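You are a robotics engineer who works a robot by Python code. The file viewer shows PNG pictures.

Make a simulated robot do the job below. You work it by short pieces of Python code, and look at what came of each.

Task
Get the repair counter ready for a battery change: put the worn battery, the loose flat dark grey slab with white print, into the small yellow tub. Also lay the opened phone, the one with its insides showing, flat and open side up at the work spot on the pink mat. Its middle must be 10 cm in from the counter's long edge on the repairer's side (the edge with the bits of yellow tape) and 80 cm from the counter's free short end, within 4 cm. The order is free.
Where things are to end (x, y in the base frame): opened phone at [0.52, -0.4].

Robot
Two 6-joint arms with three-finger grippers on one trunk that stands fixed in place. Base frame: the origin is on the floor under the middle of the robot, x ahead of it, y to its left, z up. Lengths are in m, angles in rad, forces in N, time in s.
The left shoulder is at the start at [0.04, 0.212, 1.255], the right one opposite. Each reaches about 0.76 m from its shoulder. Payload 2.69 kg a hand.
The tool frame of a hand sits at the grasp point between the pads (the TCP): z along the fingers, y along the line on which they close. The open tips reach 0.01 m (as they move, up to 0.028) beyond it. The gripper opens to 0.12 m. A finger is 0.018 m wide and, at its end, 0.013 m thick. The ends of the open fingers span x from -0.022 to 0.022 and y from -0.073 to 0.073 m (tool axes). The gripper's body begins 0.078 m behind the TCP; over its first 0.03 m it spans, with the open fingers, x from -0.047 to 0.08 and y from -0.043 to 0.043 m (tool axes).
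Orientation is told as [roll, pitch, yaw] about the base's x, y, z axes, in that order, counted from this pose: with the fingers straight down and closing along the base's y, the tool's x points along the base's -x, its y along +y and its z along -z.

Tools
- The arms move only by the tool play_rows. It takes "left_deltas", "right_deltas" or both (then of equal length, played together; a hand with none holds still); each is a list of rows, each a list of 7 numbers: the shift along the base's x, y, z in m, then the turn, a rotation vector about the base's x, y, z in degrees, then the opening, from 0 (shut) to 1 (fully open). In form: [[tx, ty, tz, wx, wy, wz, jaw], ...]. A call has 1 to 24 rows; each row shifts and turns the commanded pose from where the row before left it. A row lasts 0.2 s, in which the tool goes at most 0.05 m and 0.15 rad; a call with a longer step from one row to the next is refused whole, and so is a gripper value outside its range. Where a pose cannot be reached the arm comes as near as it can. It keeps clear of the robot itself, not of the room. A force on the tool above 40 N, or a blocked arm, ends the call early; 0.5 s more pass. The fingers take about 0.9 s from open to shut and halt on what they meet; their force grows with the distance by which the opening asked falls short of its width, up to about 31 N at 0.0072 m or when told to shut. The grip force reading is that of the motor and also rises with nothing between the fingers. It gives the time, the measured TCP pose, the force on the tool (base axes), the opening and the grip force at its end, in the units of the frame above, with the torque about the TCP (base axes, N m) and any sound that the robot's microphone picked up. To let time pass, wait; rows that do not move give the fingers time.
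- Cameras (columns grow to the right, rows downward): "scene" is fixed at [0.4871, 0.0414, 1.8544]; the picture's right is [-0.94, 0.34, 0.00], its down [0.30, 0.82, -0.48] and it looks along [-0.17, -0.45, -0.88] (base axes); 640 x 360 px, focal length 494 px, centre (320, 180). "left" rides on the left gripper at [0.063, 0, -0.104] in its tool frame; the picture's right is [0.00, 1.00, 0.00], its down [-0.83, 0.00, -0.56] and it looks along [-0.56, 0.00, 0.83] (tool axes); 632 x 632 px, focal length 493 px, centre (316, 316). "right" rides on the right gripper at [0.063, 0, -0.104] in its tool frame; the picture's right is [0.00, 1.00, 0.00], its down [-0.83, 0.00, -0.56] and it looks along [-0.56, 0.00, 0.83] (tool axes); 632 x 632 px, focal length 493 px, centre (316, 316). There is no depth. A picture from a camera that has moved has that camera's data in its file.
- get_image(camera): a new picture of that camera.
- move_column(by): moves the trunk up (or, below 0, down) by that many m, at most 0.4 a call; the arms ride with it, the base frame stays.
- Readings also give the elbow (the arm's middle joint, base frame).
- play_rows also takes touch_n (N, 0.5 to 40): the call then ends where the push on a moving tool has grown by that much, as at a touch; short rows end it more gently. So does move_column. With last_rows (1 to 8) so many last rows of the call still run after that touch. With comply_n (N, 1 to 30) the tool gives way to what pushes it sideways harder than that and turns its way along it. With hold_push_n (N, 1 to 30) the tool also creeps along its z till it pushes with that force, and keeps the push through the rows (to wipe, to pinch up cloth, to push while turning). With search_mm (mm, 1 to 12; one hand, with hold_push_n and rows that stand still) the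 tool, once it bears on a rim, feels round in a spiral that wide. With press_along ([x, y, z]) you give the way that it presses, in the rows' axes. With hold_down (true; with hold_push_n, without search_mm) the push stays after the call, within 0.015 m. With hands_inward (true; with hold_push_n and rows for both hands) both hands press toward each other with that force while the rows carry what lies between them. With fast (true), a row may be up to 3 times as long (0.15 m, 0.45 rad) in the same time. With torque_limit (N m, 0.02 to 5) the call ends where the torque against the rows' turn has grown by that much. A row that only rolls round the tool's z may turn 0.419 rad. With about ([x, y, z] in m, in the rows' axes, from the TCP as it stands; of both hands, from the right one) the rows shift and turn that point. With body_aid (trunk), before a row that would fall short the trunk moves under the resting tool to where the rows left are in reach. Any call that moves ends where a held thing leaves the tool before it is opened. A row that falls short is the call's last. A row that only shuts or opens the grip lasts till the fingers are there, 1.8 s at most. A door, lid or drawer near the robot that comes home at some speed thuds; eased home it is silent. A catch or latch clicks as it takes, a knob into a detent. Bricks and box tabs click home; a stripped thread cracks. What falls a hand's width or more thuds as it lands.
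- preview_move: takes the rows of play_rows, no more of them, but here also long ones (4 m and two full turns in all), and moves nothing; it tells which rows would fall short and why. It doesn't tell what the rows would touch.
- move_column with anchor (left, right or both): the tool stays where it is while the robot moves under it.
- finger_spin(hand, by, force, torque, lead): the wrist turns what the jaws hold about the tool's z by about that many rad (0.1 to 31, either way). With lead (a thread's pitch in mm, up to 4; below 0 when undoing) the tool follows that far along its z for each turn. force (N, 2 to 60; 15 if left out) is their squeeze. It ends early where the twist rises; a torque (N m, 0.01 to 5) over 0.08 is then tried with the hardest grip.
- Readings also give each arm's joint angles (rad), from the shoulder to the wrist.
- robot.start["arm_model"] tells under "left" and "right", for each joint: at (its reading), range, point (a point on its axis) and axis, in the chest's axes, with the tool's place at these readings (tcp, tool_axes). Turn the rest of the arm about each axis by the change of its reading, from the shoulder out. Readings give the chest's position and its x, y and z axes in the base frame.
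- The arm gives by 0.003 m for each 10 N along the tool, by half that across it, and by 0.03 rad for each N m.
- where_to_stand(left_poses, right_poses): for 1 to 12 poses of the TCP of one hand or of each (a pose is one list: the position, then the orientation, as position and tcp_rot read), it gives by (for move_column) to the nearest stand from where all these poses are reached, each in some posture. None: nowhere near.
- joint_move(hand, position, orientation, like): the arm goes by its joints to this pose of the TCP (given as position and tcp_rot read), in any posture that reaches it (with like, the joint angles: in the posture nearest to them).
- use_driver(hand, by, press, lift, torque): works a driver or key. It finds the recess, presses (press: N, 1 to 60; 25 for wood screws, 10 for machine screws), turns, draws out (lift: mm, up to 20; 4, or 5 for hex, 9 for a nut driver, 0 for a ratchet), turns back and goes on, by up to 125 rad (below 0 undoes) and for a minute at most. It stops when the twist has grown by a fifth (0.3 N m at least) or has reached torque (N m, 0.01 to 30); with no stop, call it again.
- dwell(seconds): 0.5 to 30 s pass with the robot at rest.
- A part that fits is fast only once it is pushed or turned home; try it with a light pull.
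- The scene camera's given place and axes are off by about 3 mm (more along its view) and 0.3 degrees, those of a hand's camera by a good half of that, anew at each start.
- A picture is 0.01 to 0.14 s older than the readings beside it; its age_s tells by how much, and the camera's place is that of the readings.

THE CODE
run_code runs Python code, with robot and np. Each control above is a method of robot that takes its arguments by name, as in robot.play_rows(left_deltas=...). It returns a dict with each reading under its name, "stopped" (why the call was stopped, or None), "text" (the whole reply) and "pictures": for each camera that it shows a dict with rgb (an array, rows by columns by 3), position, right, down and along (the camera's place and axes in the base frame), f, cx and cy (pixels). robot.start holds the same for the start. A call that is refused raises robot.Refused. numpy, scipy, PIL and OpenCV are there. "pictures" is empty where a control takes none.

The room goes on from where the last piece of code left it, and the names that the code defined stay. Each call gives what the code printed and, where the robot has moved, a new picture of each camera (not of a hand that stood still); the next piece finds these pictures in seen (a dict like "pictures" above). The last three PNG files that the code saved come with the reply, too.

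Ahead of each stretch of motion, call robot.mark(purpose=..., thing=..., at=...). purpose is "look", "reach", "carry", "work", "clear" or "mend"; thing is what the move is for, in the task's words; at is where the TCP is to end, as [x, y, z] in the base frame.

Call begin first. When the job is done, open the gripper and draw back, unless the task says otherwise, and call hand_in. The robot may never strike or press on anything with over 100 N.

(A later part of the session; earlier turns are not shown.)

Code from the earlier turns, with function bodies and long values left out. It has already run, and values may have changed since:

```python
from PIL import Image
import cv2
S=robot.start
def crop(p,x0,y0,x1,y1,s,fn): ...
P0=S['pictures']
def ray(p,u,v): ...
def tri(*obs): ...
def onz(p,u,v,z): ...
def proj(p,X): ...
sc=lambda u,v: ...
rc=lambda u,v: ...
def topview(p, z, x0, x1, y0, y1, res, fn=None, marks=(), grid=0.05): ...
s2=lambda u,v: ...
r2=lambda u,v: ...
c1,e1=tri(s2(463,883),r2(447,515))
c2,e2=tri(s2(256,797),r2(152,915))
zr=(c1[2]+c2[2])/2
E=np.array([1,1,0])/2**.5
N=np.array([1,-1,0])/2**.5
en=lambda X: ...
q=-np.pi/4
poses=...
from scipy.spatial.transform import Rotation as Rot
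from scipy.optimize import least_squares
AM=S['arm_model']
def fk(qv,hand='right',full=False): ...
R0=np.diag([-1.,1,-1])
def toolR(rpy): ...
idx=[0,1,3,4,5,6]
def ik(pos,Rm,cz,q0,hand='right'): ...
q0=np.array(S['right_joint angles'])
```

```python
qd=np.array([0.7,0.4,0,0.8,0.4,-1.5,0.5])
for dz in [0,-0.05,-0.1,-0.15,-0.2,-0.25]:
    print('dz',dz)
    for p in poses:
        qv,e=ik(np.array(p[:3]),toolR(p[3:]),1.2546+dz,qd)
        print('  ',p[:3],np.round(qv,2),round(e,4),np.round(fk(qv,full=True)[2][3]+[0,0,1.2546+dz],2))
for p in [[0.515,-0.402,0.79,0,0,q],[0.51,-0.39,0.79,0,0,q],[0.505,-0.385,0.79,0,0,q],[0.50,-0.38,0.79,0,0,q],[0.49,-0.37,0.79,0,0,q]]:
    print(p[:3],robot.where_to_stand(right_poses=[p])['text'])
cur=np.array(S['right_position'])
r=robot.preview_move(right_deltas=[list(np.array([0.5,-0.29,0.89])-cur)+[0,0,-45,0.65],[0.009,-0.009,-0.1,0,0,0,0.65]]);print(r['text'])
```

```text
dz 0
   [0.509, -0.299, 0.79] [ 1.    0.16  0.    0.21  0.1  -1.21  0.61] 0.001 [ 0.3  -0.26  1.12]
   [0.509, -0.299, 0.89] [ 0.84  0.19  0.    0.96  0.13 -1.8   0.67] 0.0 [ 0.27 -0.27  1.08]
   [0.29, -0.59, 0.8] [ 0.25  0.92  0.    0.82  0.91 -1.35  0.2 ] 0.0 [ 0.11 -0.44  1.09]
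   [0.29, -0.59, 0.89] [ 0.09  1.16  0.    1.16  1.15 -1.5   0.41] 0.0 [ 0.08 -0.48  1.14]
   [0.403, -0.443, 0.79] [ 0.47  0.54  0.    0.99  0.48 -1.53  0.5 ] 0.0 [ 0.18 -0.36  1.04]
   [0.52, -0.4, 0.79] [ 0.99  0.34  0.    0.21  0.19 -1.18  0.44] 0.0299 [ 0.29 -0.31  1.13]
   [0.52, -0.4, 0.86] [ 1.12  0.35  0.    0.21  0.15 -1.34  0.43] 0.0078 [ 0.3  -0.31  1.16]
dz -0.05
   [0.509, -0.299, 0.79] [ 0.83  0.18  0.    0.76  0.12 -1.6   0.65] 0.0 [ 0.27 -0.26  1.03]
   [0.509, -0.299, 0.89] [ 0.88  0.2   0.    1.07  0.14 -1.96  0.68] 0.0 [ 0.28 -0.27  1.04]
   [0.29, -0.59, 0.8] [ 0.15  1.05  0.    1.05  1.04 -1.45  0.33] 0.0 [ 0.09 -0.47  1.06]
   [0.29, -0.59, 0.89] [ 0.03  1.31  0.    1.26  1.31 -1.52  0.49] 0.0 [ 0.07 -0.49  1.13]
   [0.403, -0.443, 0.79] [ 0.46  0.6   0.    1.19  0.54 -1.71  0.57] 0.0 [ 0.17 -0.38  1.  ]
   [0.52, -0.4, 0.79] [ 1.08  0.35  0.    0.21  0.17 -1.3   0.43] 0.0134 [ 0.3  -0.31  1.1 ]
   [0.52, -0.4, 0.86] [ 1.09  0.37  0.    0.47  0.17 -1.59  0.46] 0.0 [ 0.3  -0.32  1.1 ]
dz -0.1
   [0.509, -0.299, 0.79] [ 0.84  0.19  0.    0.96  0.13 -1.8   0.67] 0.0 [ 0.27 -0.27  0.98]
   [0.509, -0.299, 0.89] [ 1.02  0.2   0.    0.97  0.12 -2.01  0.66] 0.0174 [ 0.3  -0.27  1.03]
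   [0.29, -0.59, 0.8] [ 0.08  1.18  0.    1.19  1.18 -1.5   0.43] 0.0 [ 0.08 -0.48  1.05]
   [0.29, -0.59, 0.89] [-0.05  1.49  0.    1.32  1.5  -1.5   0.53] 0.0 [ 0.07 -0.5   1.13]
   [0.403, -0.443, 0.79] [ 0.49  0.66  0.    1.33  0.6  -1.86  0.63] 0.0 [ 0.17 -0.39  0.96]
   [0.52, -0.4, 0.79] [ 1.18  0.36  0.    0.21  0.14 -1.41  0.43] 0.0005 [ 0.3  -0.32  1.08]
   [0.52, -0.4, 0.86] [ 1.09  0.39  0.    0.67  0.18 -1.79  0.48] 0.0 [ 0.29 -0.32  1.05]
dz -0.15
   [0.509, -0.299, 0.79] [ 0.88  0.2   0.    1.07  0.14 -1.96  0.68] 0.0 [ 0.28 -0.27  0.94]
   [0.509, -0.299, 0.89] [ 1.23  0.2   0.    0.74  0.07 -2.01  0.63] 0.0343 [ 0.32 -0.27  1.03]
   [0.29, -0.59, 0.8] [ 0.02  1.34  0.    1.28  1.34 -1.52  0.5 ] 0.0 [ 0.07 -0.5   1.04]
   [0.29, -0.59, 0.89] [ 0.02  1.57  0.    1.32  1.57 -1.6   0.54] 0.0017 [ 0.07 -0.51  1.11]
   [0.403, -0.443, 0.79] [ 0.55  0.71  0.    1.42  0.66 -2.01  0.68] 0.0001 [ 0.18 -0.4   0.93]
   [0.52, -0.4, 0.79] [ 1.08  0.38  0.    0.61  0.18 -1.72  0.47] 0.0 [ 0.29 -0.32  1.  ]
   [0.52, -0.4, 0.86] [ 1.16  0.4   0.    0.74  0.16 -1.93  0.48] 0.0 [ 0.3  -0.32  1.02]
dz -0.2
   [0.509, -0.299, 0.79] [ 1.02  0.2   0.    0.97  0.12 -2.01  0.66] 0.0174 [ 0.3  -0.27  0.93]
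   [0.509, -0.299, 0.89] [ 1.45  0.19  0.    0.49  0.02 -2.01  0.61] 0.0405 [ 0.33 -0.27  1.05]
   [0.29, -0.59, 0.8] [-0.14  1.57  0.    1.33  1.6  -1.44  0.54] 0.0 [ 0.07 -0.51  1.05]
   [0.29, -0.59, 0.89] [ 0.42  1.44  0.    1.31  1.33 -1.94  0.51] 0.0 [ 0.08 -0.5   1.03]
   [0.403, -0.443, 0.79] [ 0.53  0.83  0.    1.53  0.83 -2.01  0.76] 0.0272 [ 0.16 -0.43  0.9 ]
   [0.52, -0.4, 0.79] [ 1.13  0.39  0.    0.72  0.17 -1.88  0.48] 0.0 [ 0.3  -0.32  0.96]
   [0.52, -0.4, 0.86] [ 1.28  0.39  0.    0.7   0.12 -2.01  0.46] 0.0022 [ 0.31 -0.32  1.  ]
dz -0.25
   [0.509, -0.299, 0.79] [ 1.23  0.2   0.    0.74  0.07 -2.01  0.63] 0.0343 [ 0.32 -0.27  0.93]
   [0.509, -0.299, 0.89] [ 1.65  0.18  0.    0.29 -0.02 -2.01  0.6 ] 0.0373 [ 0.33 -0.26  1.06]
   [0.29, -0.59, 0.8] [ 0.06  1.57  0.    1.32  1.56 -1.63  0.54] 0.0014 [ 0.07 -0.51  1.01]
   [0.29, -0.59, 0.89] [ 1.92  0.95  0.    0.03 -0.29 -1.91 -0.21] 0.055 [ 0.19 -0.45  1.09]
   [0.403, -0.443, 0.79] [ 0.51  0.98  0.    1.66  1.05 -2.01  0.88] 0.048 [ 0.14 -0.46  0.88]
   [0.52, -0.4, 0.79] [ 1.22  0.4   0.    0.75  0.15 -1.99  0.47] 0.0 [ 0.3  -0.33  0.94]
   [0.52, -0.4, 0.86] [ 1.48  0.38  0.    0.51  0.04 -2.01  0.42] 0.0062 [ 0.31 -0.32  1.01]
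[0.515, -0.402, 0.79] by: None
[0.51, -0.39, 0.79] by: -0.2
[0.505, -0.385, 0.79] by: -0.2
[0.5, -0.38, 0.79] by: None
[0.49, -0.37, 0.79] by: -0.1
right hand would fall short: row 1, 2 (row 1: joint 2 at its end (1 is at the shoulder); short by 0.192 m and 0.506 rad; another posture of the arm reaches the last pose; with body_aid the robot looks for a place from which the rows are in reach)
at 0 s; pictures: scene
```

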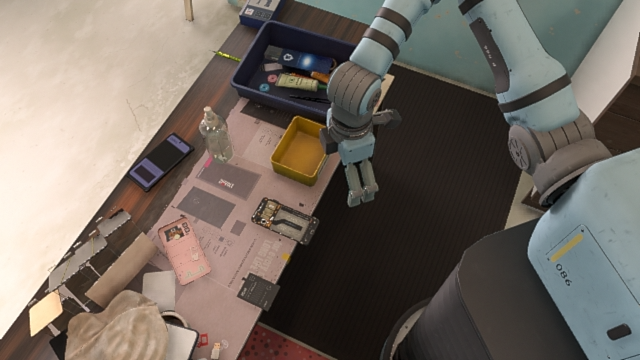

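```python
cz=1.2546-0.05
qg,e=ik(np.array([0.507,-0.297,0.87]),toolR([0,0,q]),cz,qd);print(qg,e)
for s in np.linspace(0,1,11):
    qq=q0+(qg-q0)*s;T,A,pts=fk(qq,full=True)
    print(round(s,1),np.round(T+[0,0,cz],3),np.round(A[:,2],2),np.round(pts[3]+[0,0,cz],2))
print('carry')
a=np.array([0.509,-0.299]);b=np.array([0.296,-0.59])
for s in np.linspace(0,1,7):
    p=np.r_[a+(b-a)*s,0.875];qv,e=ik(p,toolR([0,0,q]),cz,qd);print(np.round(p,3),np.round(qv,2),round(e,4))
for uv in [(415,420),(345,255),(550,65),(228,312),(157,445)]:
    print(uv,np.round(onz(P0['left'],*uv,0.764),3))
```

```text
[ 0.8518812   0.19673558  0.          1.05440797  0.13710962 -1.91314601
  0.682747  ] 2.6228058368325026e-12
0.0 [ 0.288 -0.361  1.032] [ 0. -0. -1.] [ 0.09 -0.46  1.35]
0.1 [ 0.33  -0.401  1.038] [ 0.17 -0.01 -0.98] [ 0.07 -0.49  1.3 ]
0.2 [ 0.363 -0.443  1.039] [ 0.3  -0.04 -0.95] [ 0.07 -0.5   1.25]
0.3 [ 0.388 -0.481  1.03 ] [ 0.38 -0.08 -0.92] [ 0.07 -0.5   1.2 ]
0.4 [ 0.407 -0.508  1.009] [ 0.42 -0.11 -0.9 ] [ 0.08 -0.5   1.15]
0.5 [ 0.425 -0.519  0.978] [ 0.41 -0.12 -0.9 ] [ 0.11 -0.48  1.1 ]
0.6 [ 0.443 -0.51   0.943] [ 0.37 -0.11 -0.92] [ 0.14 -0.45  1.07]
0.7 [ 0.462 -0.481  0.908] [ 0.3  -0.08 -0.95] [ 0.17 -0.42  1.04]
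0.8 [ 0.481 -0.432  0.881] [ 0.21 -0.04 -0.98] [ 0.21 -0.37  1.03]
0.9 [ 0.497 -0.369  0.868] [ 0.11 -0.   -0.99] [ 0.24 -0.32  1.03]
1.0 [ 0.507 -0.297  0.87 ] [ 0.  0. -1.] [ 0.27 -0.27  1.04]
carry
[ 0.509 -0.299  0.875] [ 0.87  0.2   0.    1.04  0.14 -1.92  0.68] 0.0
[ 0.474 -0.348  0.875] [ 0.75  0.35  0.    1.23  0.28 -2.    0.66] 0.0
[ 0.438 -0.396  0.875] [ 0.64  0.52  0.    1.34  0.45 -2.01  0.66] 0.0006
[ 0.402 -0.444  0.875] [ 0.53  0.7   0.    1.4   0.64 -1.96  0.66] 0.0
[ 0.367 -0.493  0.875] [ 0.4   0.89  0.    1.39  0.84 -1.86  0.64] 0.0
[ 0.332 -0.542  0.875] [ 0.26  1.07  0.    1.33  1.03 -1.71  0.58] 0.0
[ 0.296 -0.59   0.875] [ 0.12  1.22  0.    1.21  1.2  -1.56  0.45] 0.0
(415, 420) [0.826 0.303 0.764]
(345, 255) [0.655 0.233 0.764]
(550, 65) [0.529 0.352 0.764]
(228, 312) [0.705 0.141 0.764]
(157, 445) [0.859 0.056 0.764]
at 0 s; pictures: none, as the robot has not moved
```

```python
robot.mark(purpose="reach",thing="worn battery",at=[0.509,-0.299,0.79])
r=robot.move_column(by=-0.05);print(r['text'])
P1={c:robot.get_image(camera=c)['pictures'][c] for c in ['right','left']}
try:
    r=robot.joint_move(hand='right',position=[0.507,-0.297,0.875],orientation=[0,0,q],like=qg.tolist());print(r['text'])
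except robot.Refused as ex:
    print('refused',ex)
```

```text
time: 1.2
left_position: [0.5517, 0.2123, 0.94]
left_tcp_rot: [-0.002, -0.002, -0.002]
left_force: [1.1, -0.6, -0.4]
left_torque: [0.02, -0.04, 0.0]
left_grip_width: 0.1199
left_finger_force: 0.0
left_joint angles: [1.134, 0.0, 0.0, 0.778, -0.002, -1.913, -0.002]
left_elbow: [0.3172, 0.2113, 1.107]
right_position: [0.288, -0.3622, 1.033]
right_tcp_rot: [0.0, -0.001, 0.0]
right_force: [-0.7, -0.6, -0.1]
right_torque: [0.0, -0.01, -0.02]
right_grip_width: 0.1201
right_finger_force: 0.1
right_joint angles: [-0.169, 2.11, 0.0, 2.206, 1.92, -1.121, 0.6]
right_elbow: [0.0904, -0.4646, 1.349]
trunk travel left (down, up): [-0.332, 0.165]
chest position: [-0.001, -0.0009, 1.2054]
chest axes: [[1.0, 0.0, 0.0001], [0.0, 1.0, 0.0], [-0.0001, 0.0, 1.0]]
time: 4.2
left_position: [0.5526, 0.2126, 0.9394]
left_tcp_rot: [0.0, 0.0, -0.002]
left_force: [-0.7, 0.3, 0.9]
left_torque: [0.01, 0.01, -0.02]
left_grip_width: 0.1199
left_finger_force: 0.0
left_joint angles: [1.134, 0.0, 0.0, 0.778, -0.002, -1.913, -0.002]
left_elbow: [0.3172, 0.2113, 1.107]
right_position: [0.5082, -0.2971, 0.8752]
right_tcp_rot: [0.0, -0.003, -0.788]
right_force: [-0.1, 0.4, -0.5]
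right_torque: [-0.01, 0.0, 0.0]
right_grip_width: 0.1201
right_finger_force: 0.1
right_joint angles: [0.855, 0.197, 0.0, 1.07, 0.134, -1.929, 0.686]
right_elbow: [0.2758, -0.2684, 1.0371]
trunk travel left (down, up): [-0.332, 0.165]
chest position: [-0.0006, -0.0009, 1.2052]
chest axes: [[1.0, 0.0, -0.0002], [0.0, 1.0, 0.0], [0.0002, 0.0, 1.0]]
at 4 s; pictures: scene, right, left
```

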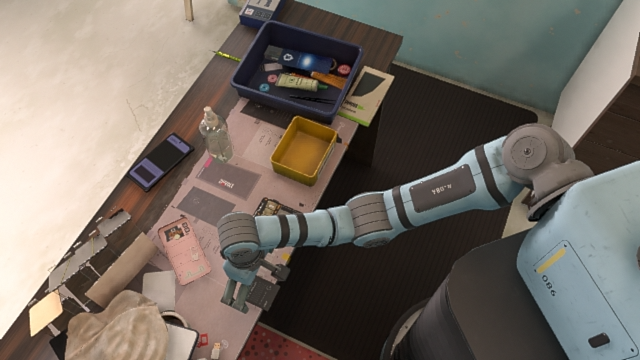

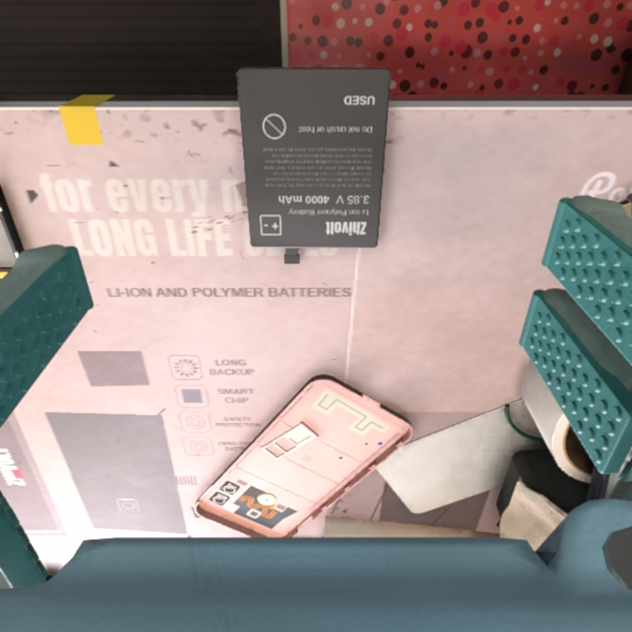

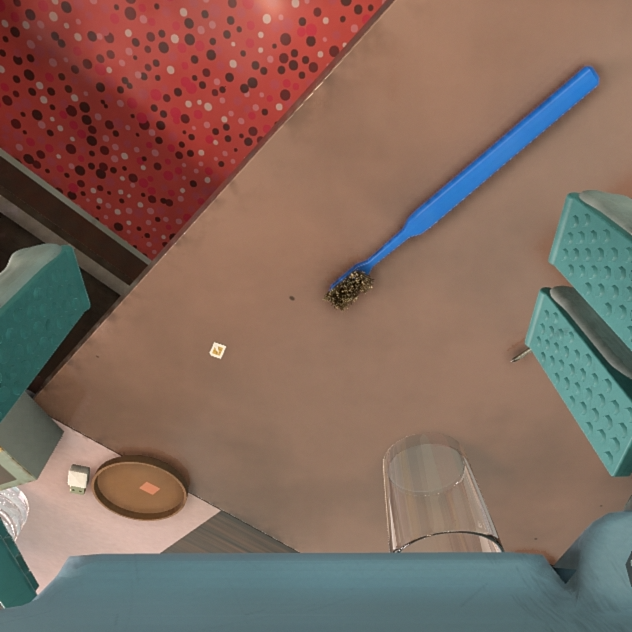

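```python
P2=dict(seen);last=r
print({a:np.round(b,4).tolist() for a,b in P2['right'].items() if a!='rgb'})
crop(P2['right'],220,50,410,280,5,'a.png')
crop(P2['scene'],250,20,420,200,6,'b.png')
print('left counter',tri((P0['left'],228.5,312),(P2['left'],217.5,350.5)),tri((P0['left'],295,263.5),(P2['left'],292,298)),tri((P0['left'],552,56),(P2['left'],590,67)))
# feature matching between right views
def match(pa,pb,z=0.764,box=(0.3,0.7,-0.6,-0.15),res=0.0004):
    ia=topview(pa,z,*box,res,grid=0);ib=topview(pb,z,*box,res,grid=0)
    sift=cv2.SIFT_create(contrastThreshold=0.01)
    ga=cv2.cvtColor(ia,cv2.COLOR_RGB2GRAY);gb=cv2.cvtColor(ib,cv2.COLOR_RGB2GRAY)
    ka,da=sift.detectAndCompute(ga,None);kb,db=sift.detectAndCompute(gb,None)
    out=[]
    for m,n in cv2.BFMatcher().knnMatch(da,db,k=2):
        if m.distance<0.7*n.distance:
            a=np.array(ka[m.queryIdx].pt);b=np.array(kb[m.trainIdx].pt)
            if np.linalg.norm(a-b)*res>0.02: continue
            Xa=[box[0]+a[1]*res,box[2]+a[0]*res,z];Xb=[box[0]+b[1]*res,box[2]+b[0]*res,z]
            x,e=tri((pa,*proj(pa,Xa)),(pb,*proj(pb,Xb)));out.append(np.r_[x,e[0]])
    return np.array(out)
for pa in [P0['right'],P1['right']]:
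    M=match(pa,P2['right'])
    ee=M[:,:3]@E;nn=M[:,:3]@N
    bat=(ee>0.123)&(ee<0.175)&(nn>0.535)&(nn<0.607)
    mat=((ee>0.02)&(ee<0.11)&(nn>0.55)&(nn<0.7))
    print('bat',bat.sum(),np.round(np.percentile(M[bat,2],[25,50,75]),4),'mat',mat.sum(),np.round(np.percentile(M[mat,2],[25,50,75]),4),np.median(M[:,3]))
```

```text
{'position': [0.4619, -0.2528, 0.9786], 'right': [0.7047, 0.7095, 0.0006], 'down': [0.5882, -0.5847, 0.5587], 'along': [0.3968, -0.3934, -0.8293], 'f': 493.4, 'cx': 316.0, 'cy': 316.0, 'age_s': 0.033}
left counter (array([0.70464551, 0.14071211, 0.76371378]), [0.0005, 0.0005]) (array([0.66573678, 0.19480154, 0.75569886]), [0.0004, 0.0004]) (array([0.52548262, 0.35953954, 0.74721422]), [0.0001, 0.0001])
bat 10 [0.7674 0.7678 0.7686] mat 103 [0.7619 0.7623 0.7627] 0.001
bat 14 [0.7643 0.7649 0.7651] mat 105 [0.7604 0.7606 0.7608] 0.0004
at 4 s; pictures: a.png, b.png
```

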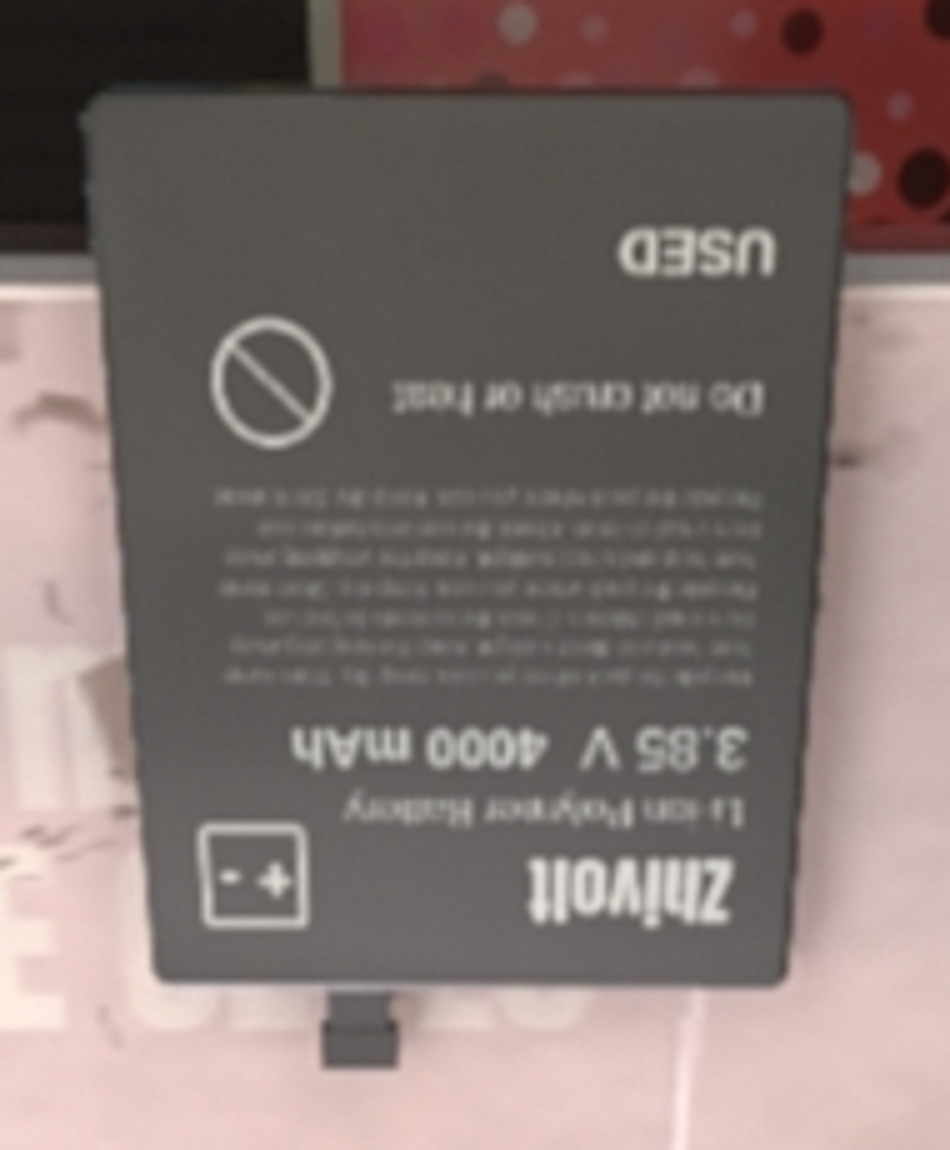

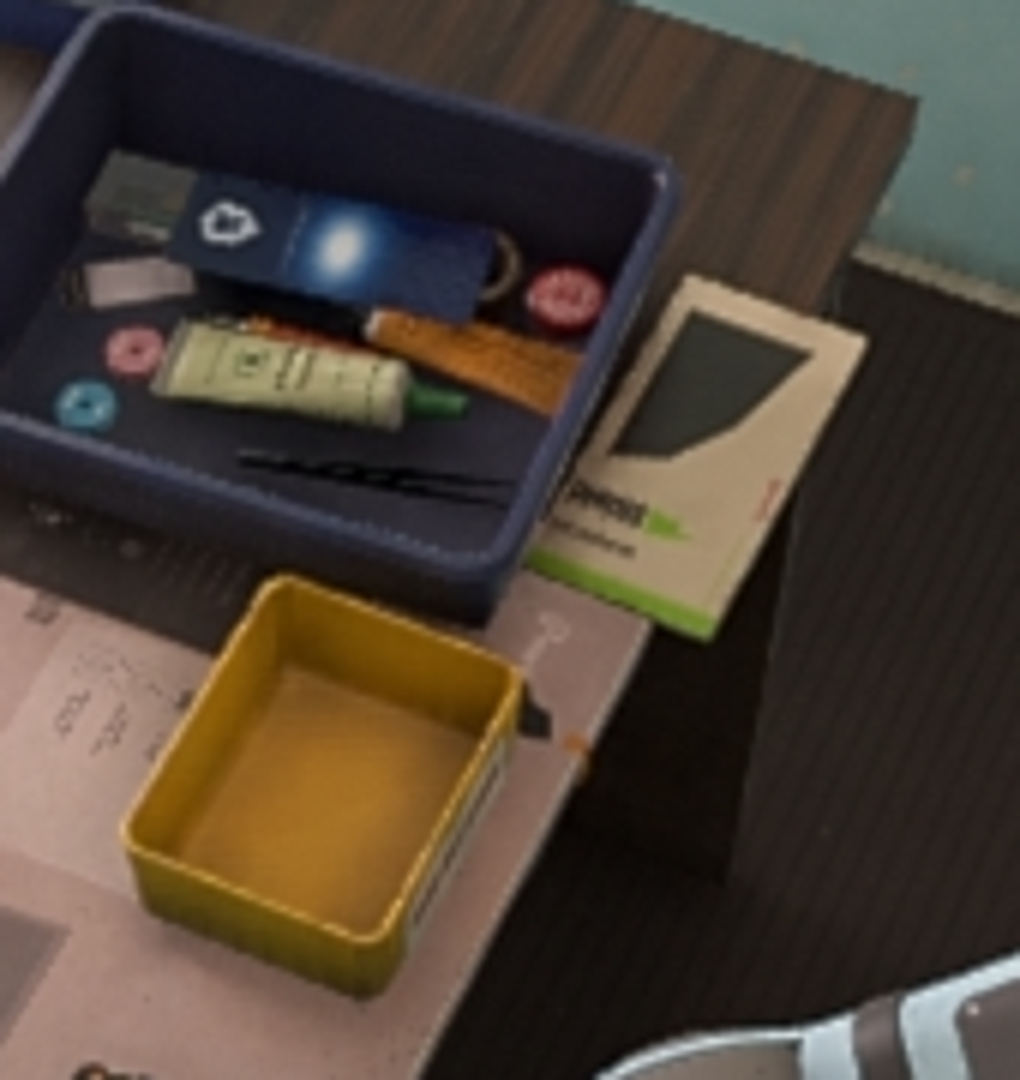

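```python
ZT=0.7612
C=np.array([onz(P2['right'],220+u/5,50+v/5,ZT+0.0048) for u,v in [(84,92),(853,92),(787,985),(153,982)]])
for c in C: print(np.round(c,4),en(c))
bc=C.mean(0);print('centre',bc,en(bc),'w',np.linalg.norm(C[0]-C[1]),np.linalg.norm(C[2]-C[3]),'l',np.linalg.norm(C[0]-C[3]))
d=(C[3]-C[0])+(C[2]-C[1]);print(np.degrees(np.arctan2(d[1],d[0])))
print('edge',en(onz(P2['right'],20,107,ZT)),en(onz(P2['right'],610,107,ZT)))
print('corner',en(onz(P2['scene'],250+920/6,20+98/6,ZT)),'target',en(np.array([0.52,-0.4,ZT])))
for uv in [(200,700),(400,618),(455,800),(250,895)]:
    print(en(onz(P2['scene'],250+uv[0]/6,20+uv[1]/6,0.827)))
```

```text
[ 0.4597 -0.2938  0.766 ] [0.1173 0.5328 0.766 ]
[ 0.5018 -0.2514  0.766 ] [0.177  0.5326 0.766 ]
[ 0.5561 -0.3051  0.766 ] [0.1775 0.609  0.766 ]
[ 0.5135 -0.3476  0.766 ] [0.1173 0.6089 0.766 ]
centre [ 0.50778282 -0.29947602  0.766     ] [0.1473 0.5708 0.766 ] w 0.059720476461146546 0.06018724614219325 l 0.07610366946891677
-44.83919625603235
edge [0.0258 0.5481 0.7612] [0.2697 0.5473 0.7612]
corner [-0.7171  0.545   0.7612] target [0.0849 0.6505 0.7612]
[-0.2083  0.6849  0.827 ]
[-0.2805  0.6271  0.827 ]
[-0.2084  0.5688  0.827 ]
[-0.1335  0.6246  0.827 ]
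at 4 s; pictures: none, as the robot has not moved
```

```python
def ease(n):
    s=np.linspace(0,1,n+1);return s*s*(3-2*s)
def line(d,n,j0,j1=None,rot=(0,0,0)):
    j1=j0 if j1 is None else j1
    s=ease(n);ds=np.diff(s)
    return [list(np.array(d,float)*ds[i])+list(np.array(rot,float)*ds[i])+[float(j0+(j1-j0)*min(1,(i+1)/max(1,n-1)))] for i in range(n)]
def show(r):
    print(r['stopped'],{k:r[k] for k in r if k.startswith('right_') or k in('time','chest position','left_position')})
    for l in r['text'].split('\n'):
        if not l.startswith(('left_','right_','chest','time','trunk')): print('  >',l)
robot.mark(purpose="reach",thing="worn battery",at=[0.5085,-0.299,0.789])
r=robot.play_rows(right_deltas=line([0.0015,-0.002,-0.077],5,1.0,0.61));show(r);last=r
```

```text
None {'time': 5.7, 'left_position': [0.5525, 0.2126, 0.9394], 'right_position': [0.5074, -0.2992, 0.7974], 'right_tcp_rot': [-0.004, 0.004, -0.786], 'right_force': [-0.2, -0.3, -0.7], 'right_torque': [0.0, 0.01, 0.0], 'right_grip_width': 0.0735, 'right_finger_force': 0.0, 'right_joint angles': [0.827, 0.185, 0.0, 0.801, 0.122, -1.642, 0.658], 'right_elbow': [0.272, -0.2644, 1.0311], 'chest position': [-0.0007, -0.001, 1.2052]}
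  > right joints allow a turn about the tool's z of: [2.269, -3.665]
at 6 s; pictures: scene, right
```

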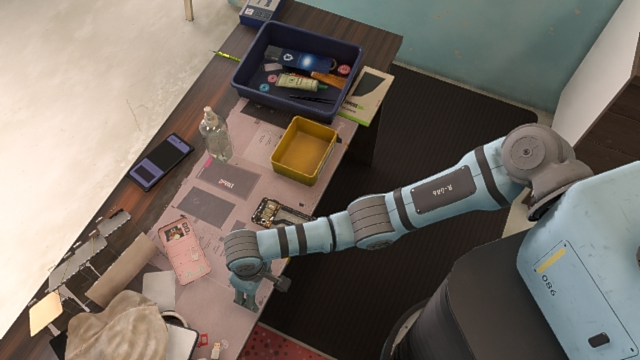

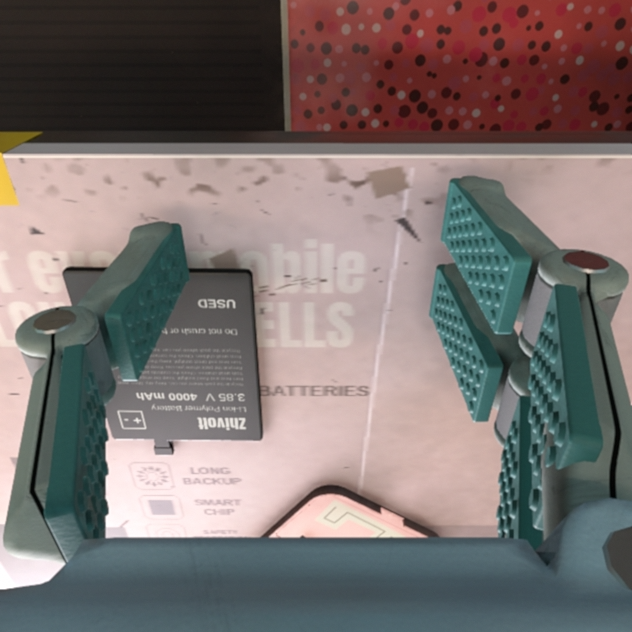

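```python
P3=dict(seen)
P3b={c:robot.get_image(camera=c)['pictures'][c] for c in ['right','scene']}
print({a:np.round(b,4).tolist() for a,b in P3b['right'].items() if a!='rgb'})
crop(P3b['right'],40,200,290,470,4,'a.png')
crop(P3b['scene'],140,90,380,340,4,'b.png')
topview(P3b['right'],ZT+0.0048,0.40,0.70,-0.5,-0.2,0.0003,'c.png',[(0.52,-0.4)]);
print(np.abs(P3['right']['rgb'].astype(float)-P3b['right']['rgb']).mean())
```

```text
{'position': [0.4631, -0.2568, 0.9009], 'right': [0.7049, 0.7093, -0.0048], 'down': [0.593, -0.5855, 0.5527], 'along': [0.3893, -0.3924, -0.8333], 'f': 493.4, 'cx': 316.0, 'cy': 316.0, 'age_s': 0.047}
18.905343694920685
at 6 s; pictures: a.png, b.png, c.png
```

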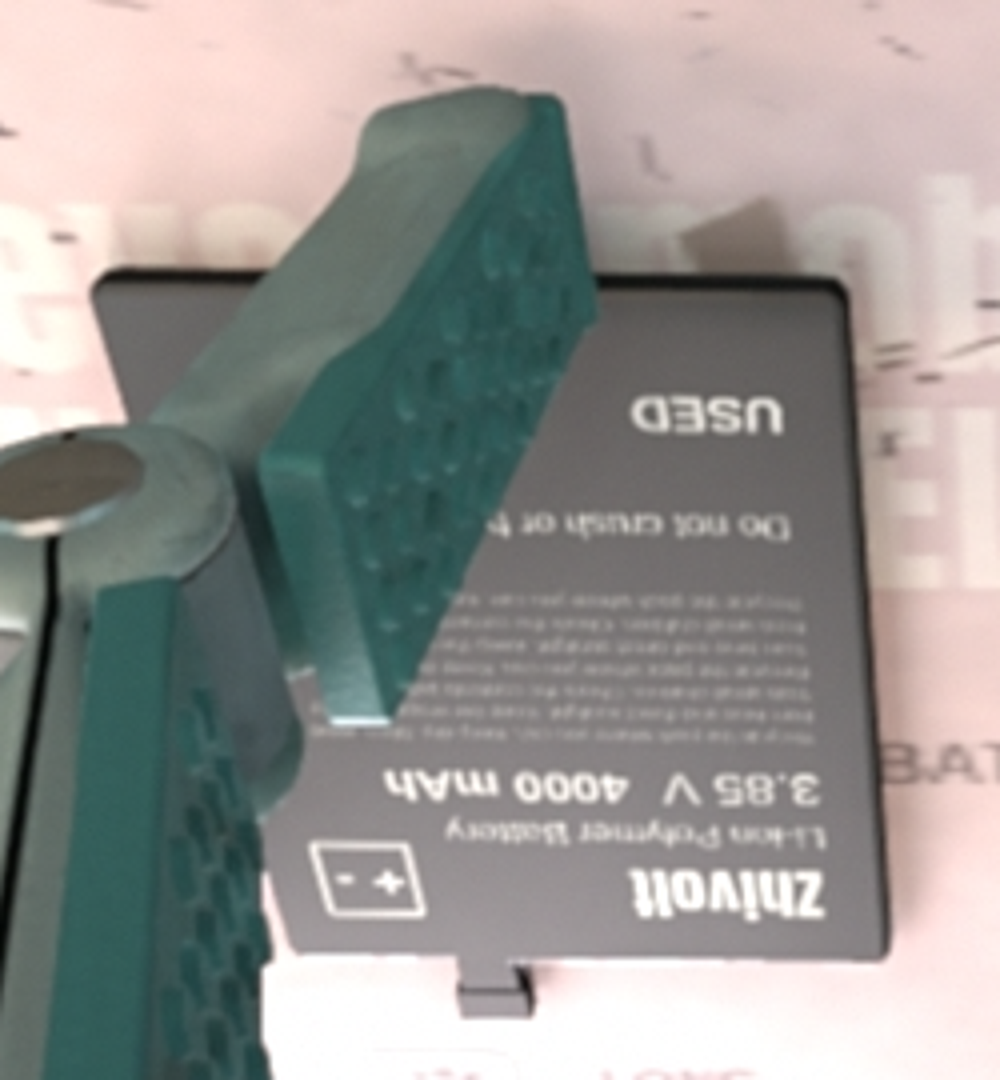

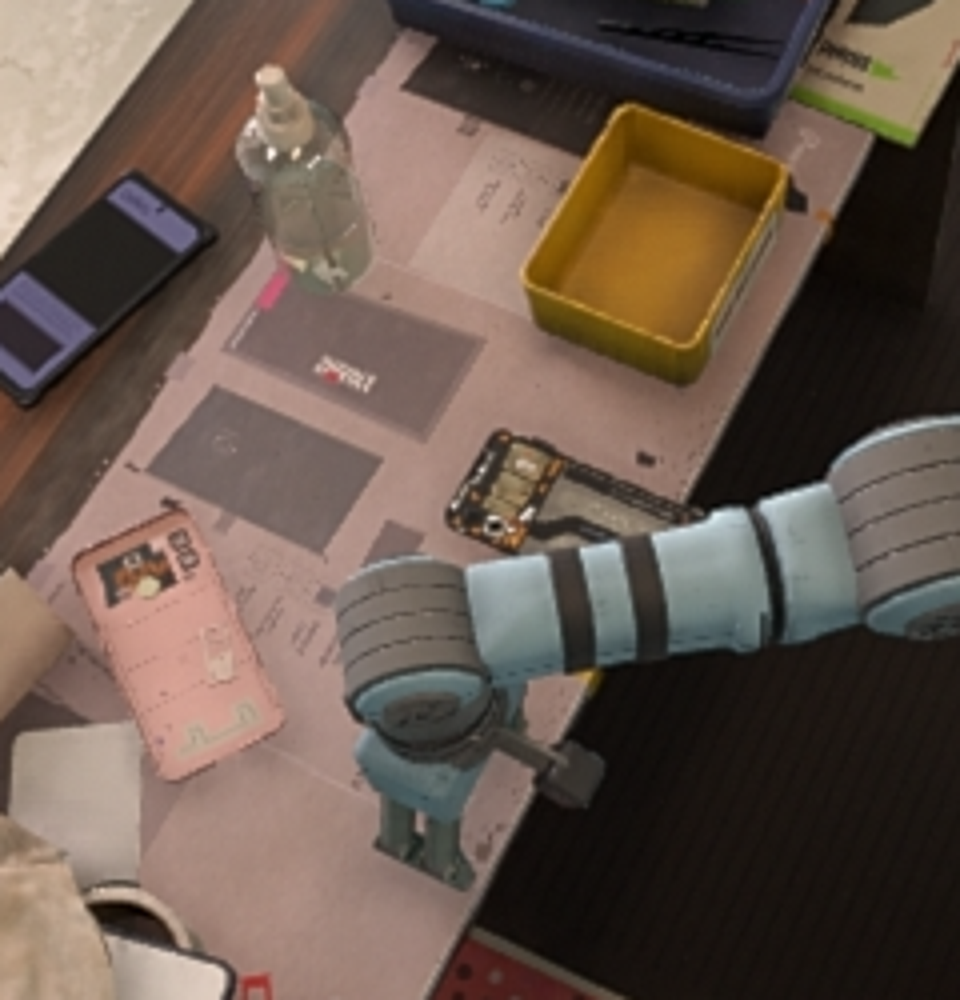

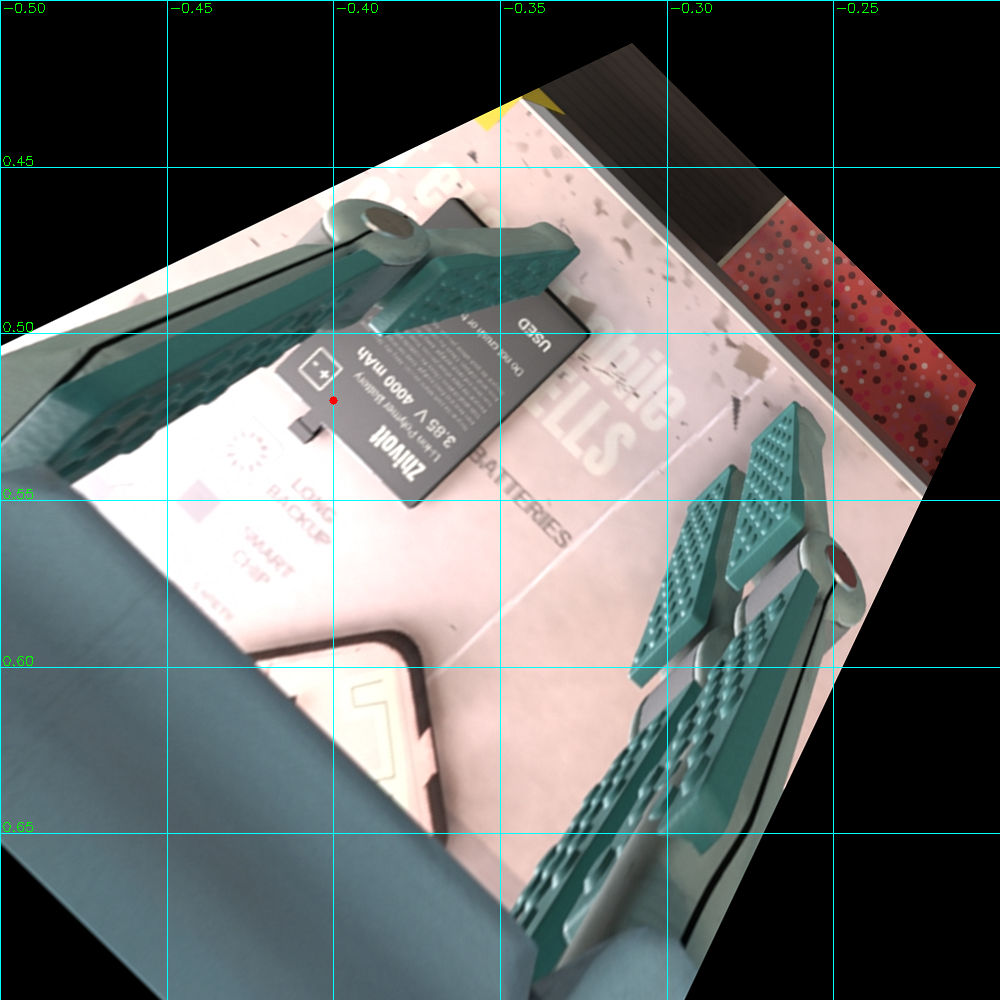

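```python
pr=P3b['right']
M=match(P2['right'],P3['right'],z=ZT,box=(0.4,0.65,-0.46,-0.2),res=0.0003)
print(len(M),np.percentile(M[:,2],[10,25,50,75,90]))
for zz in [0.766,0.764]:
    C=np.array([onz(pr,40+u/4,200+v/4,zz) for u,v in [(88,279),(840,294),(888,961),(283,953)]])
    for c in C: print(np.round(c,4),en(c))
    bc=C.mean(0);print('centre',bc,en(bc),'w',np.linalg.norm(C[0]-C[1]),np.linalg.norm(C[2]-C[3]),'l',np.linalg.norm(C[1]-C[2]))
    d=(C[2]-C[1]);print(np.degrees(np.arctan2(d[1],d[0])))
    d=(C[1]-C[0]);print(np.degrees(np.arctan2(d[1],d[0])))
def tooly(u,v,y):
    d=np.array([-0.556,0,0.831])+np.array([0,1,0])*(u-316)/493.4+np.array([-0.831,0,-0.556])*(v-316)/493.4
    return np.array([0.063,0,-0.104])+d*y/d[1]
for u,v,y in [(40+562/4,200+96/4,-1),(40+599/4,200+320/4,-1),(451,179,1),(441,236,1),(437,265,1),(429,311,1)]:
    print(np.round(tooly(u,v,y*0.0735/2),4))
for dz in [-0.05,-0.06,-0.07,-0.08]:
    qv,e=ik(np.array([bc[0],bc[1],0.786]),toolR([0,0,q]),1.2546+dz,qd);print(dz,np.round(qv,2),round(e,4))
cur=np.array([0.5085,-0.299,0.798])
print(robot.preview_move(right_deltas=[[bc[0]-cur[0],bc[1]-cur[1],0.003,0,0,0,0.61],[0,0,-0.017,0,0,0,0.61]])['text'])
```

```text
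253 [-0.05108349  0.75564249  0.75648197  0.75679785  0.75788583]
[ 0.4586 -0.3642  0.766 ] [0.0668 0.5818 0.766 ]
[ 0.5005 -0.3237  0.766 ] [0.125  0.5828 0.766 ]
[ 0.5529 -0.3769  0.766 ] [0.1244 0.6574 0.766 ]
[ 0.5103 -0.4185  0.766 ] [0.0649 0.6568 0.766 ]
centre [ 0.50557245 -0.37084459  0.766     ] [0.0953 0.6197 0.766 ] w 0.05819332063115861 0.05953892085052429 l 0.0746181130606312
-45.420478450951784
44.030098426014746
[ 0.4586 -0.3658  0.764 ] [0.0656 0.5829 0.764 ]
[ 0.501  -0.3247  0.764 ] [0.1247 0.5839 0.764 ]
[ 0.5542 -0.3787  0.764 ] [0.1241 0.6596 0.764 ]
[ 0.511  -0.4209  0.764 ] [0.0637 0.659  0.764 ]
centre [ 0.50620214 -0.37253539  0.764     ] [0.0945 0.6214 0.764 ] w 0.059056082982991934 0.060421632797900464 l 0.07572438604892821
-45.42047845095178
44.03009842601479
[ 0.0093 -0.0368  0.0211]
[-0.0081 -0.0368  0.0212]
[0.0193 0.0368 0.0284]
[0.0019 0.0368 0.0296]
[-0.0074  0.0368  0.0291]
[-0.0249  0.0368  0.0302]
-0.05 [ 0.97  0.31  0.    0.43  0.18 -1.42  0.5 ] 0.0
-0.06 [ 0.94  0.32  0.    0.53  0.19 -1.5   0.51] 0.0
-0.07 [ 0.92  0.32  0.    0.61  0.19 -1.55  0.52] 0.0
-0.08 [ 0.91  0.33  0.    0.67  0.2  -1.6   0.53] 0.0
every row is in reach
at 6 s; pictures: scene
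```

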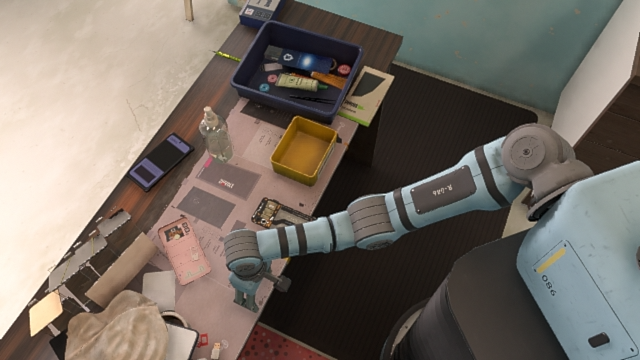

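```python
robot.mark(purpose="reach",thing="worn battery",at=[0.5085,-0.3695,0.787])
rows=line([0.0,-0.0705,0],5,0.61)
for rw,dz in zip(rows,[0.004,0.002,0,-0.002,-0.004]): rw[2]+=dz
r=robot.play_rows(right_deltas=rows);show(r);last=r
cur=cur+[0,-0.0705,0]
```

```text
None {'time': 7.2, 'left_position': [0.5526, 0.2126, 0.9392], 'right_position': [0.5087, -0.3703, 0.7973], 'right_tcp_rot': [0.001, 0.0, -0.785], 'right_force': [0.1, 0.0, -0.8], 'right_torque': [0.03, 0.01, 0.0], 'right_grip_width': 0.0729, 'right_finger_force': 0.1, 'right_joint angles': [0.946, 0.314, 0.0, 0.522, 0.183, -1.492, 0.515], 'right_elbow': [0.2834, -0.2982, 1.0634], 'chest position': [-0.0005, -0.001, 1.2052]}
  > right joints allow a turn about the tool's z of: [2.443, -3.491]
at 7 s; pictures: scene, right
```

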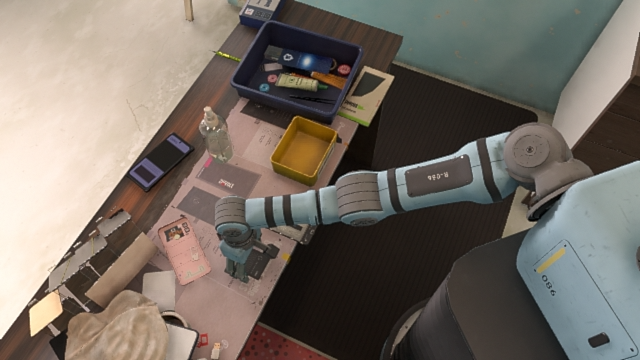

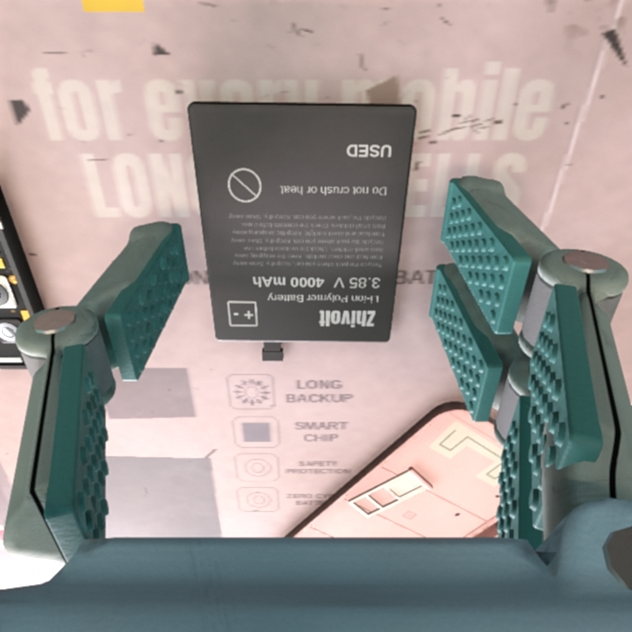

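```python
P4=dict(seen)
rows=[list(-0.002*E+[0,0,-0.002])+[0,0,0,0.61],list(-0.001*E+[0,0,-0.003])+[0,0,0,0.61]]+[[0,0,-0.002,0,0,0,0.61]]*2+[[0,0,-0.001,0,0,0,0.61]]*10
r=robot.play_rows(right_deltas=rows,touch_n=3);show(r);last=r
```

```text
stopped in row 10 (right hand): the force on the tool changed by as much as was asked; the commanded pose now lies on the row's line, as far along as the tool got {'time': 9.7, 'left_position': [0.5524, 0.2128, 0.9394], 'right_position': [0.5055, -0.372, 0.7846], 'right_tcp_rot': [-0.001, 0.0, -0.785], 'right_force': [1.3, 0.7, 1.9], 'right_torque': [0.01, 0.0, 0.0], 'right_grip_width': 0.073, 'right_finger_force': 0.0, 'right_joint angles': [0.956, 0.311, 0.0, 0.447, 0.18, -1.428, 0.503], 'right_elbow': [0.2831, -0.3011, 1.0671], 'chest position': [-0.0007, -0.0008, 1.2051]}
  > right joints allow a turn about the tool's z of: [2.443, -3.491]
  > stopped in row 10 (right hand): the force on the tool changed by as much as was asked; the commanded pose now lies on the row's line, as far along as the tool got
at 10 s; pictures: scene, right
```

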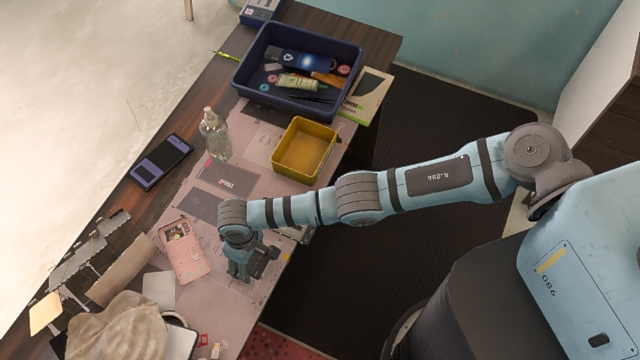

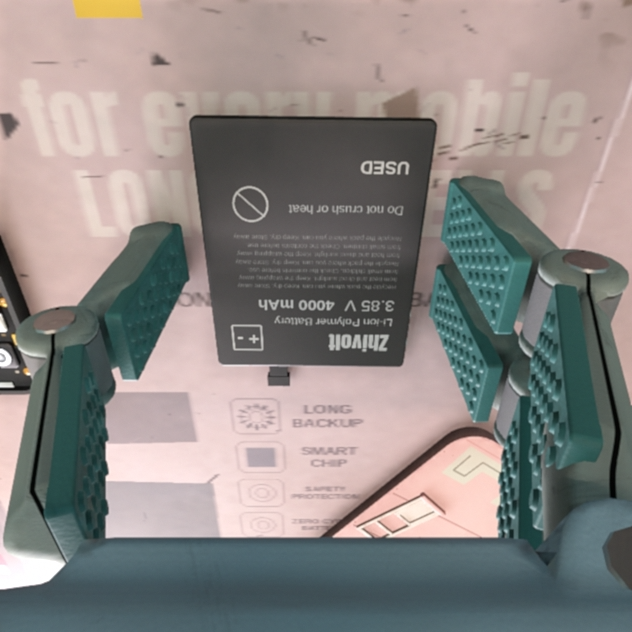

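```python
jb=0.056/0.12
rows=[[0,0,0.0015,0,0,0,0.56],[0,0,0.0009,0,0,0,0.51],[0,0,0,0,0,0,jb],[0,0,0,0,0,0,jb]]
r=robot.play_rows(right_deltas=rows);show(r);last=r
```

```text
None {'time': 11.1, 'left_position': [0.5526, 0.2126, 0.9393], 'right_position': [0.5067, -0.3719, 0.7867], 'right_tcp_rot': [-0.001, 0.0, -0.785], 'right_force': [-0.3, 1.1, 0.0], 'right_mean force': [0.11, -0.03, -0.45], 'right_torque': [0.02, 0.01, -0.01], 'right_grip_width': 0.0619, 'right_finger_force': 18.8, 'right_joint angles': [0.958, 0.312, 0.0, 0.452, 0.178, -1.435, 0.504], 'right_elbow': [0.2831, -0.3011, 1.0671], 'chest position': [-0.0005, -0.001, 1.2052]}
  > right joints allow a turn about the tool's z of: [2.443, -3.491]
at 11 s; pictures: scene, right
```

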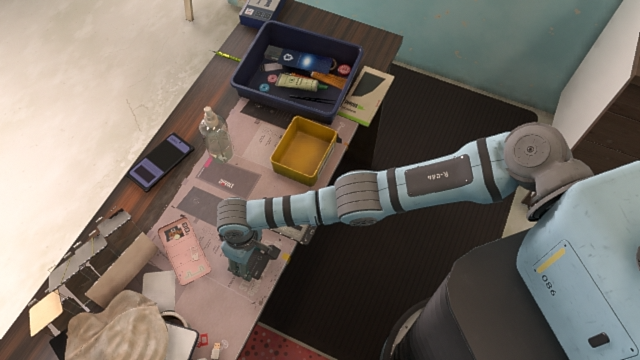

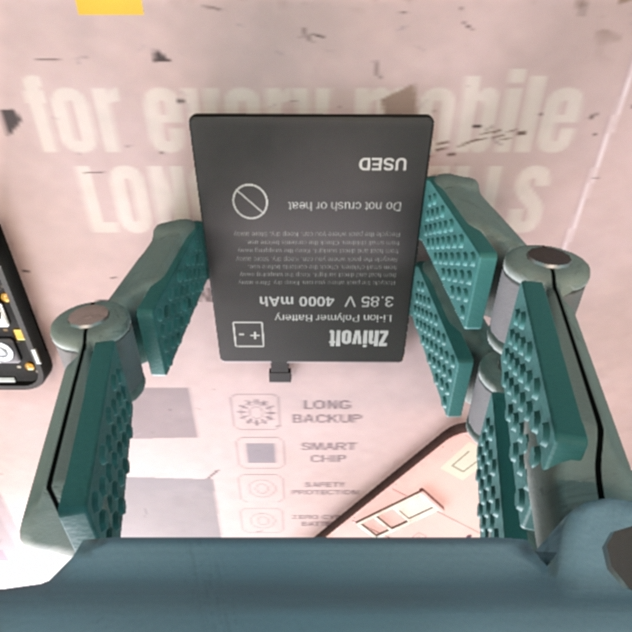

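```python
def bez(P,n,j0,j1=None,rot=(0,0,0)):
    P=np.array(P,float);j1=j0 if j1 is None else j1
    from math import comb
    k=len(P)-1;t=np.linspace(0,1,400)[:,None]
    B=sum(comb(k,i)*(1-t)**(k-i)*t**i*P[i] for i in range(k+1))
    L=np.r_[0,np.cumsum(np.linalg.norm(np.diff(B,axis=0),axis=1))];s=ease(n)
    W=np.stack([np.interp(s*L[-1],L,B[:,i]) for i in range(3)],1)
    rows=[[float(v) for v in np.r_[W[i+1]-W[i],np.array(rot)*(s[i+1]-s[i]),j0+(j1-j0)*s[i+1]]] for i in range(n)]
    return rows,W
cur=np.array([0.5064,-0.3716,0.7868])
tub=-0.207*E+0.626*N
rows,W=bez([cur,cur+[0,0,0.085],[0.43,-0.45,0.885],[tub[0],tub[1],0.872]],15,jb)
for w in W:
    qv,e=ik(w,toolR([0,0,q]),1.2052,qd);print(en(w),np.round(qv,2),round(e,4))
pv=robot.preview_move(right_deltas=rows)['text'];print(pv)
if 'every row is in reach' in pv:
    robot.mark(purpose="carry",thing="worn battery",at=[float(tub[0]),float(tub[1]),0.79])
    r=robot.play_rows(right_deltas=rows);show(r);last=r;cur=W[-1]
```

```text
[0.0953 0.6208 0.7868] [ 0.96  0.31  0.    0.44  0.18 -1.43  0.5 ] 0.0
[0.0952 0.6208 0.7912] [ 0.95  0.31  0.    0.49  0.18 -1.46  0.51] 0.0
[0.0937 0.6209 0.8035] [ 0.92  0.32  0.    0.6   0.2  -1.54  0.52] 0.0
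[0.0874 0.6209 0.8216] [ 0.88  0.35  0.    0.74  0.22 -1.65  0.53] 0.0
[0.072  0.6212 0.8408] [ 0.83  0.39  0.    0.89  0.26 -1.76  0.54] 0.0
[0.0473 0.6215 0.856 ] [ 0.78  0.46  0.    1.02  0.33 -1.84  0.55] 0.0
[0.0168 0.622  0.8661] [ 0.72  0.54  0.    1.13  0.42 -1.9   0.55] 0.0
[-0.0166  0.6226  0.872 ] [ 0.65  0.64  0.    1.21  0.53 -1.92  0.56] 0.0
[-0.0511  0.6231  0.8751] [ 0.57  0.74  0.    1.26  0.64 -1.9   0.56] 0.0
[-0.0851  0.6237  0.8762] [ 0.49  0.84  0.    1.29  0.76 -1.86  0.56] 0.0
[-0.1172  0.6243  0.8761] [ 0.41  0.94  0.    1.29  0.87 -1.81  0.55] 0.0
[-0.1463  0.6248  0.8753] [ 0.32  1.03  0.    1.28  0.97 -1.74  0.53] 0.0
[-0.171   0.6253  0.8742] [ 0.24  1.11  0.    1.26  1.06 -1.67  0.51] 0.0
[-0.1902  0.6257  0.8731] [ 0.18  1.16  0.    1.24  1.13 -1.61  0.48] 0.0
[-0.2026  0.6259  0.8723] [ 0.13  1.2   0.    1.22  1.18 -1.57  0.46] 0.0
[-0.207  0.626  0.872] [ 0.12  1.21  0.    1.21  1.19 -1.56  0.45] 0.0
every row is in reach
None {'time': 14.7, 'left_position': [0.5527, 0.2124, 0.9392], 'right_position': [0.2972, -0.5888, 0.8733], 'right_tcp_rot': [-0.002, 0.0, -0.785], 'right_force': [0.7, 0.8, -1.0], 'right_torque': [-0.01, 0.0, 0.0], 'right_grip_width': 0.0619, 'right_finger_force': 18.5, 'right_joint angles': [0.122, 1.213, 0.0, 1.211, 1.192, -1.562, 0.45], 'right_elbow': [0.0819, -0.4883, 1.1038], 'chest position': [0.0005, -0.001, 1.205]}
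  > right joints allow a turn about the tool's z of: [2.443, -3.316]
at 15 s; pictures: scene, right
```

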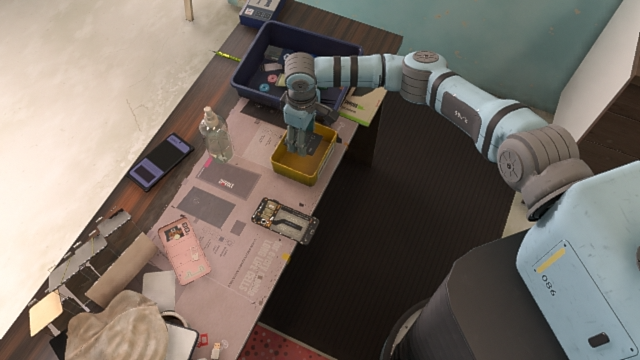

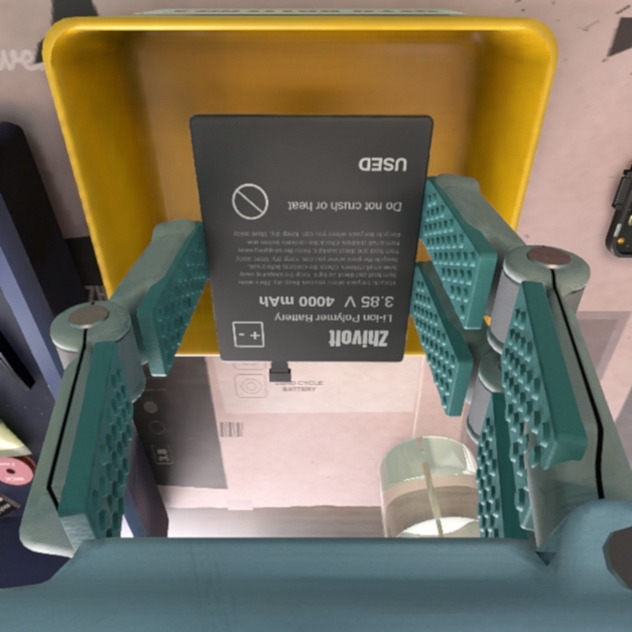

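```python
P5=dict(seen);pr=P5['right']
print('tcp',en(np.array(last['right_position'])))
for nm,uv in [('near rim in',(300,30)),('left in',(75,150)),('right in',(530,150)),('far',(200,353))]:
    print(nm,en(onz(pr,*uv,0.825)))
for nm,uv in [('floor L',(150,100)),('floor R',(473,100))]:
    print(nm,en(onz(pr,*uv,0.762)))
for uv in [(190,116),(433,117),(403,361),(220,360),(280,381)]:
    print('bat',en(onz(pr,*uv,0.8725-0.022)))
```

```text
tcp [-0.2062  0.6265  0.8733]
near rim in [-0.2122  0.5749  0.825 ]
left in [-0.2806  0.6066  0.825 ]
right in [-0.1432  0.6061  0.825 ]
far [-0.2527  0.6842  0.825 ]
floor L [-0.2751  0.6038  0.762 ]
floor R [-0.1443  0.6033  0.762 ]
bat [-0.2383  0.5915  0.8505]
bat [-0.1795  0.5915  0.8505]
bat [-0.179   0.6672  0.8505]
bat [-0.239   0.667   0.8505]
bat [-0.2196  0.676   0.8505]
at 15 s; pictures: none, as the robot has not moved
```

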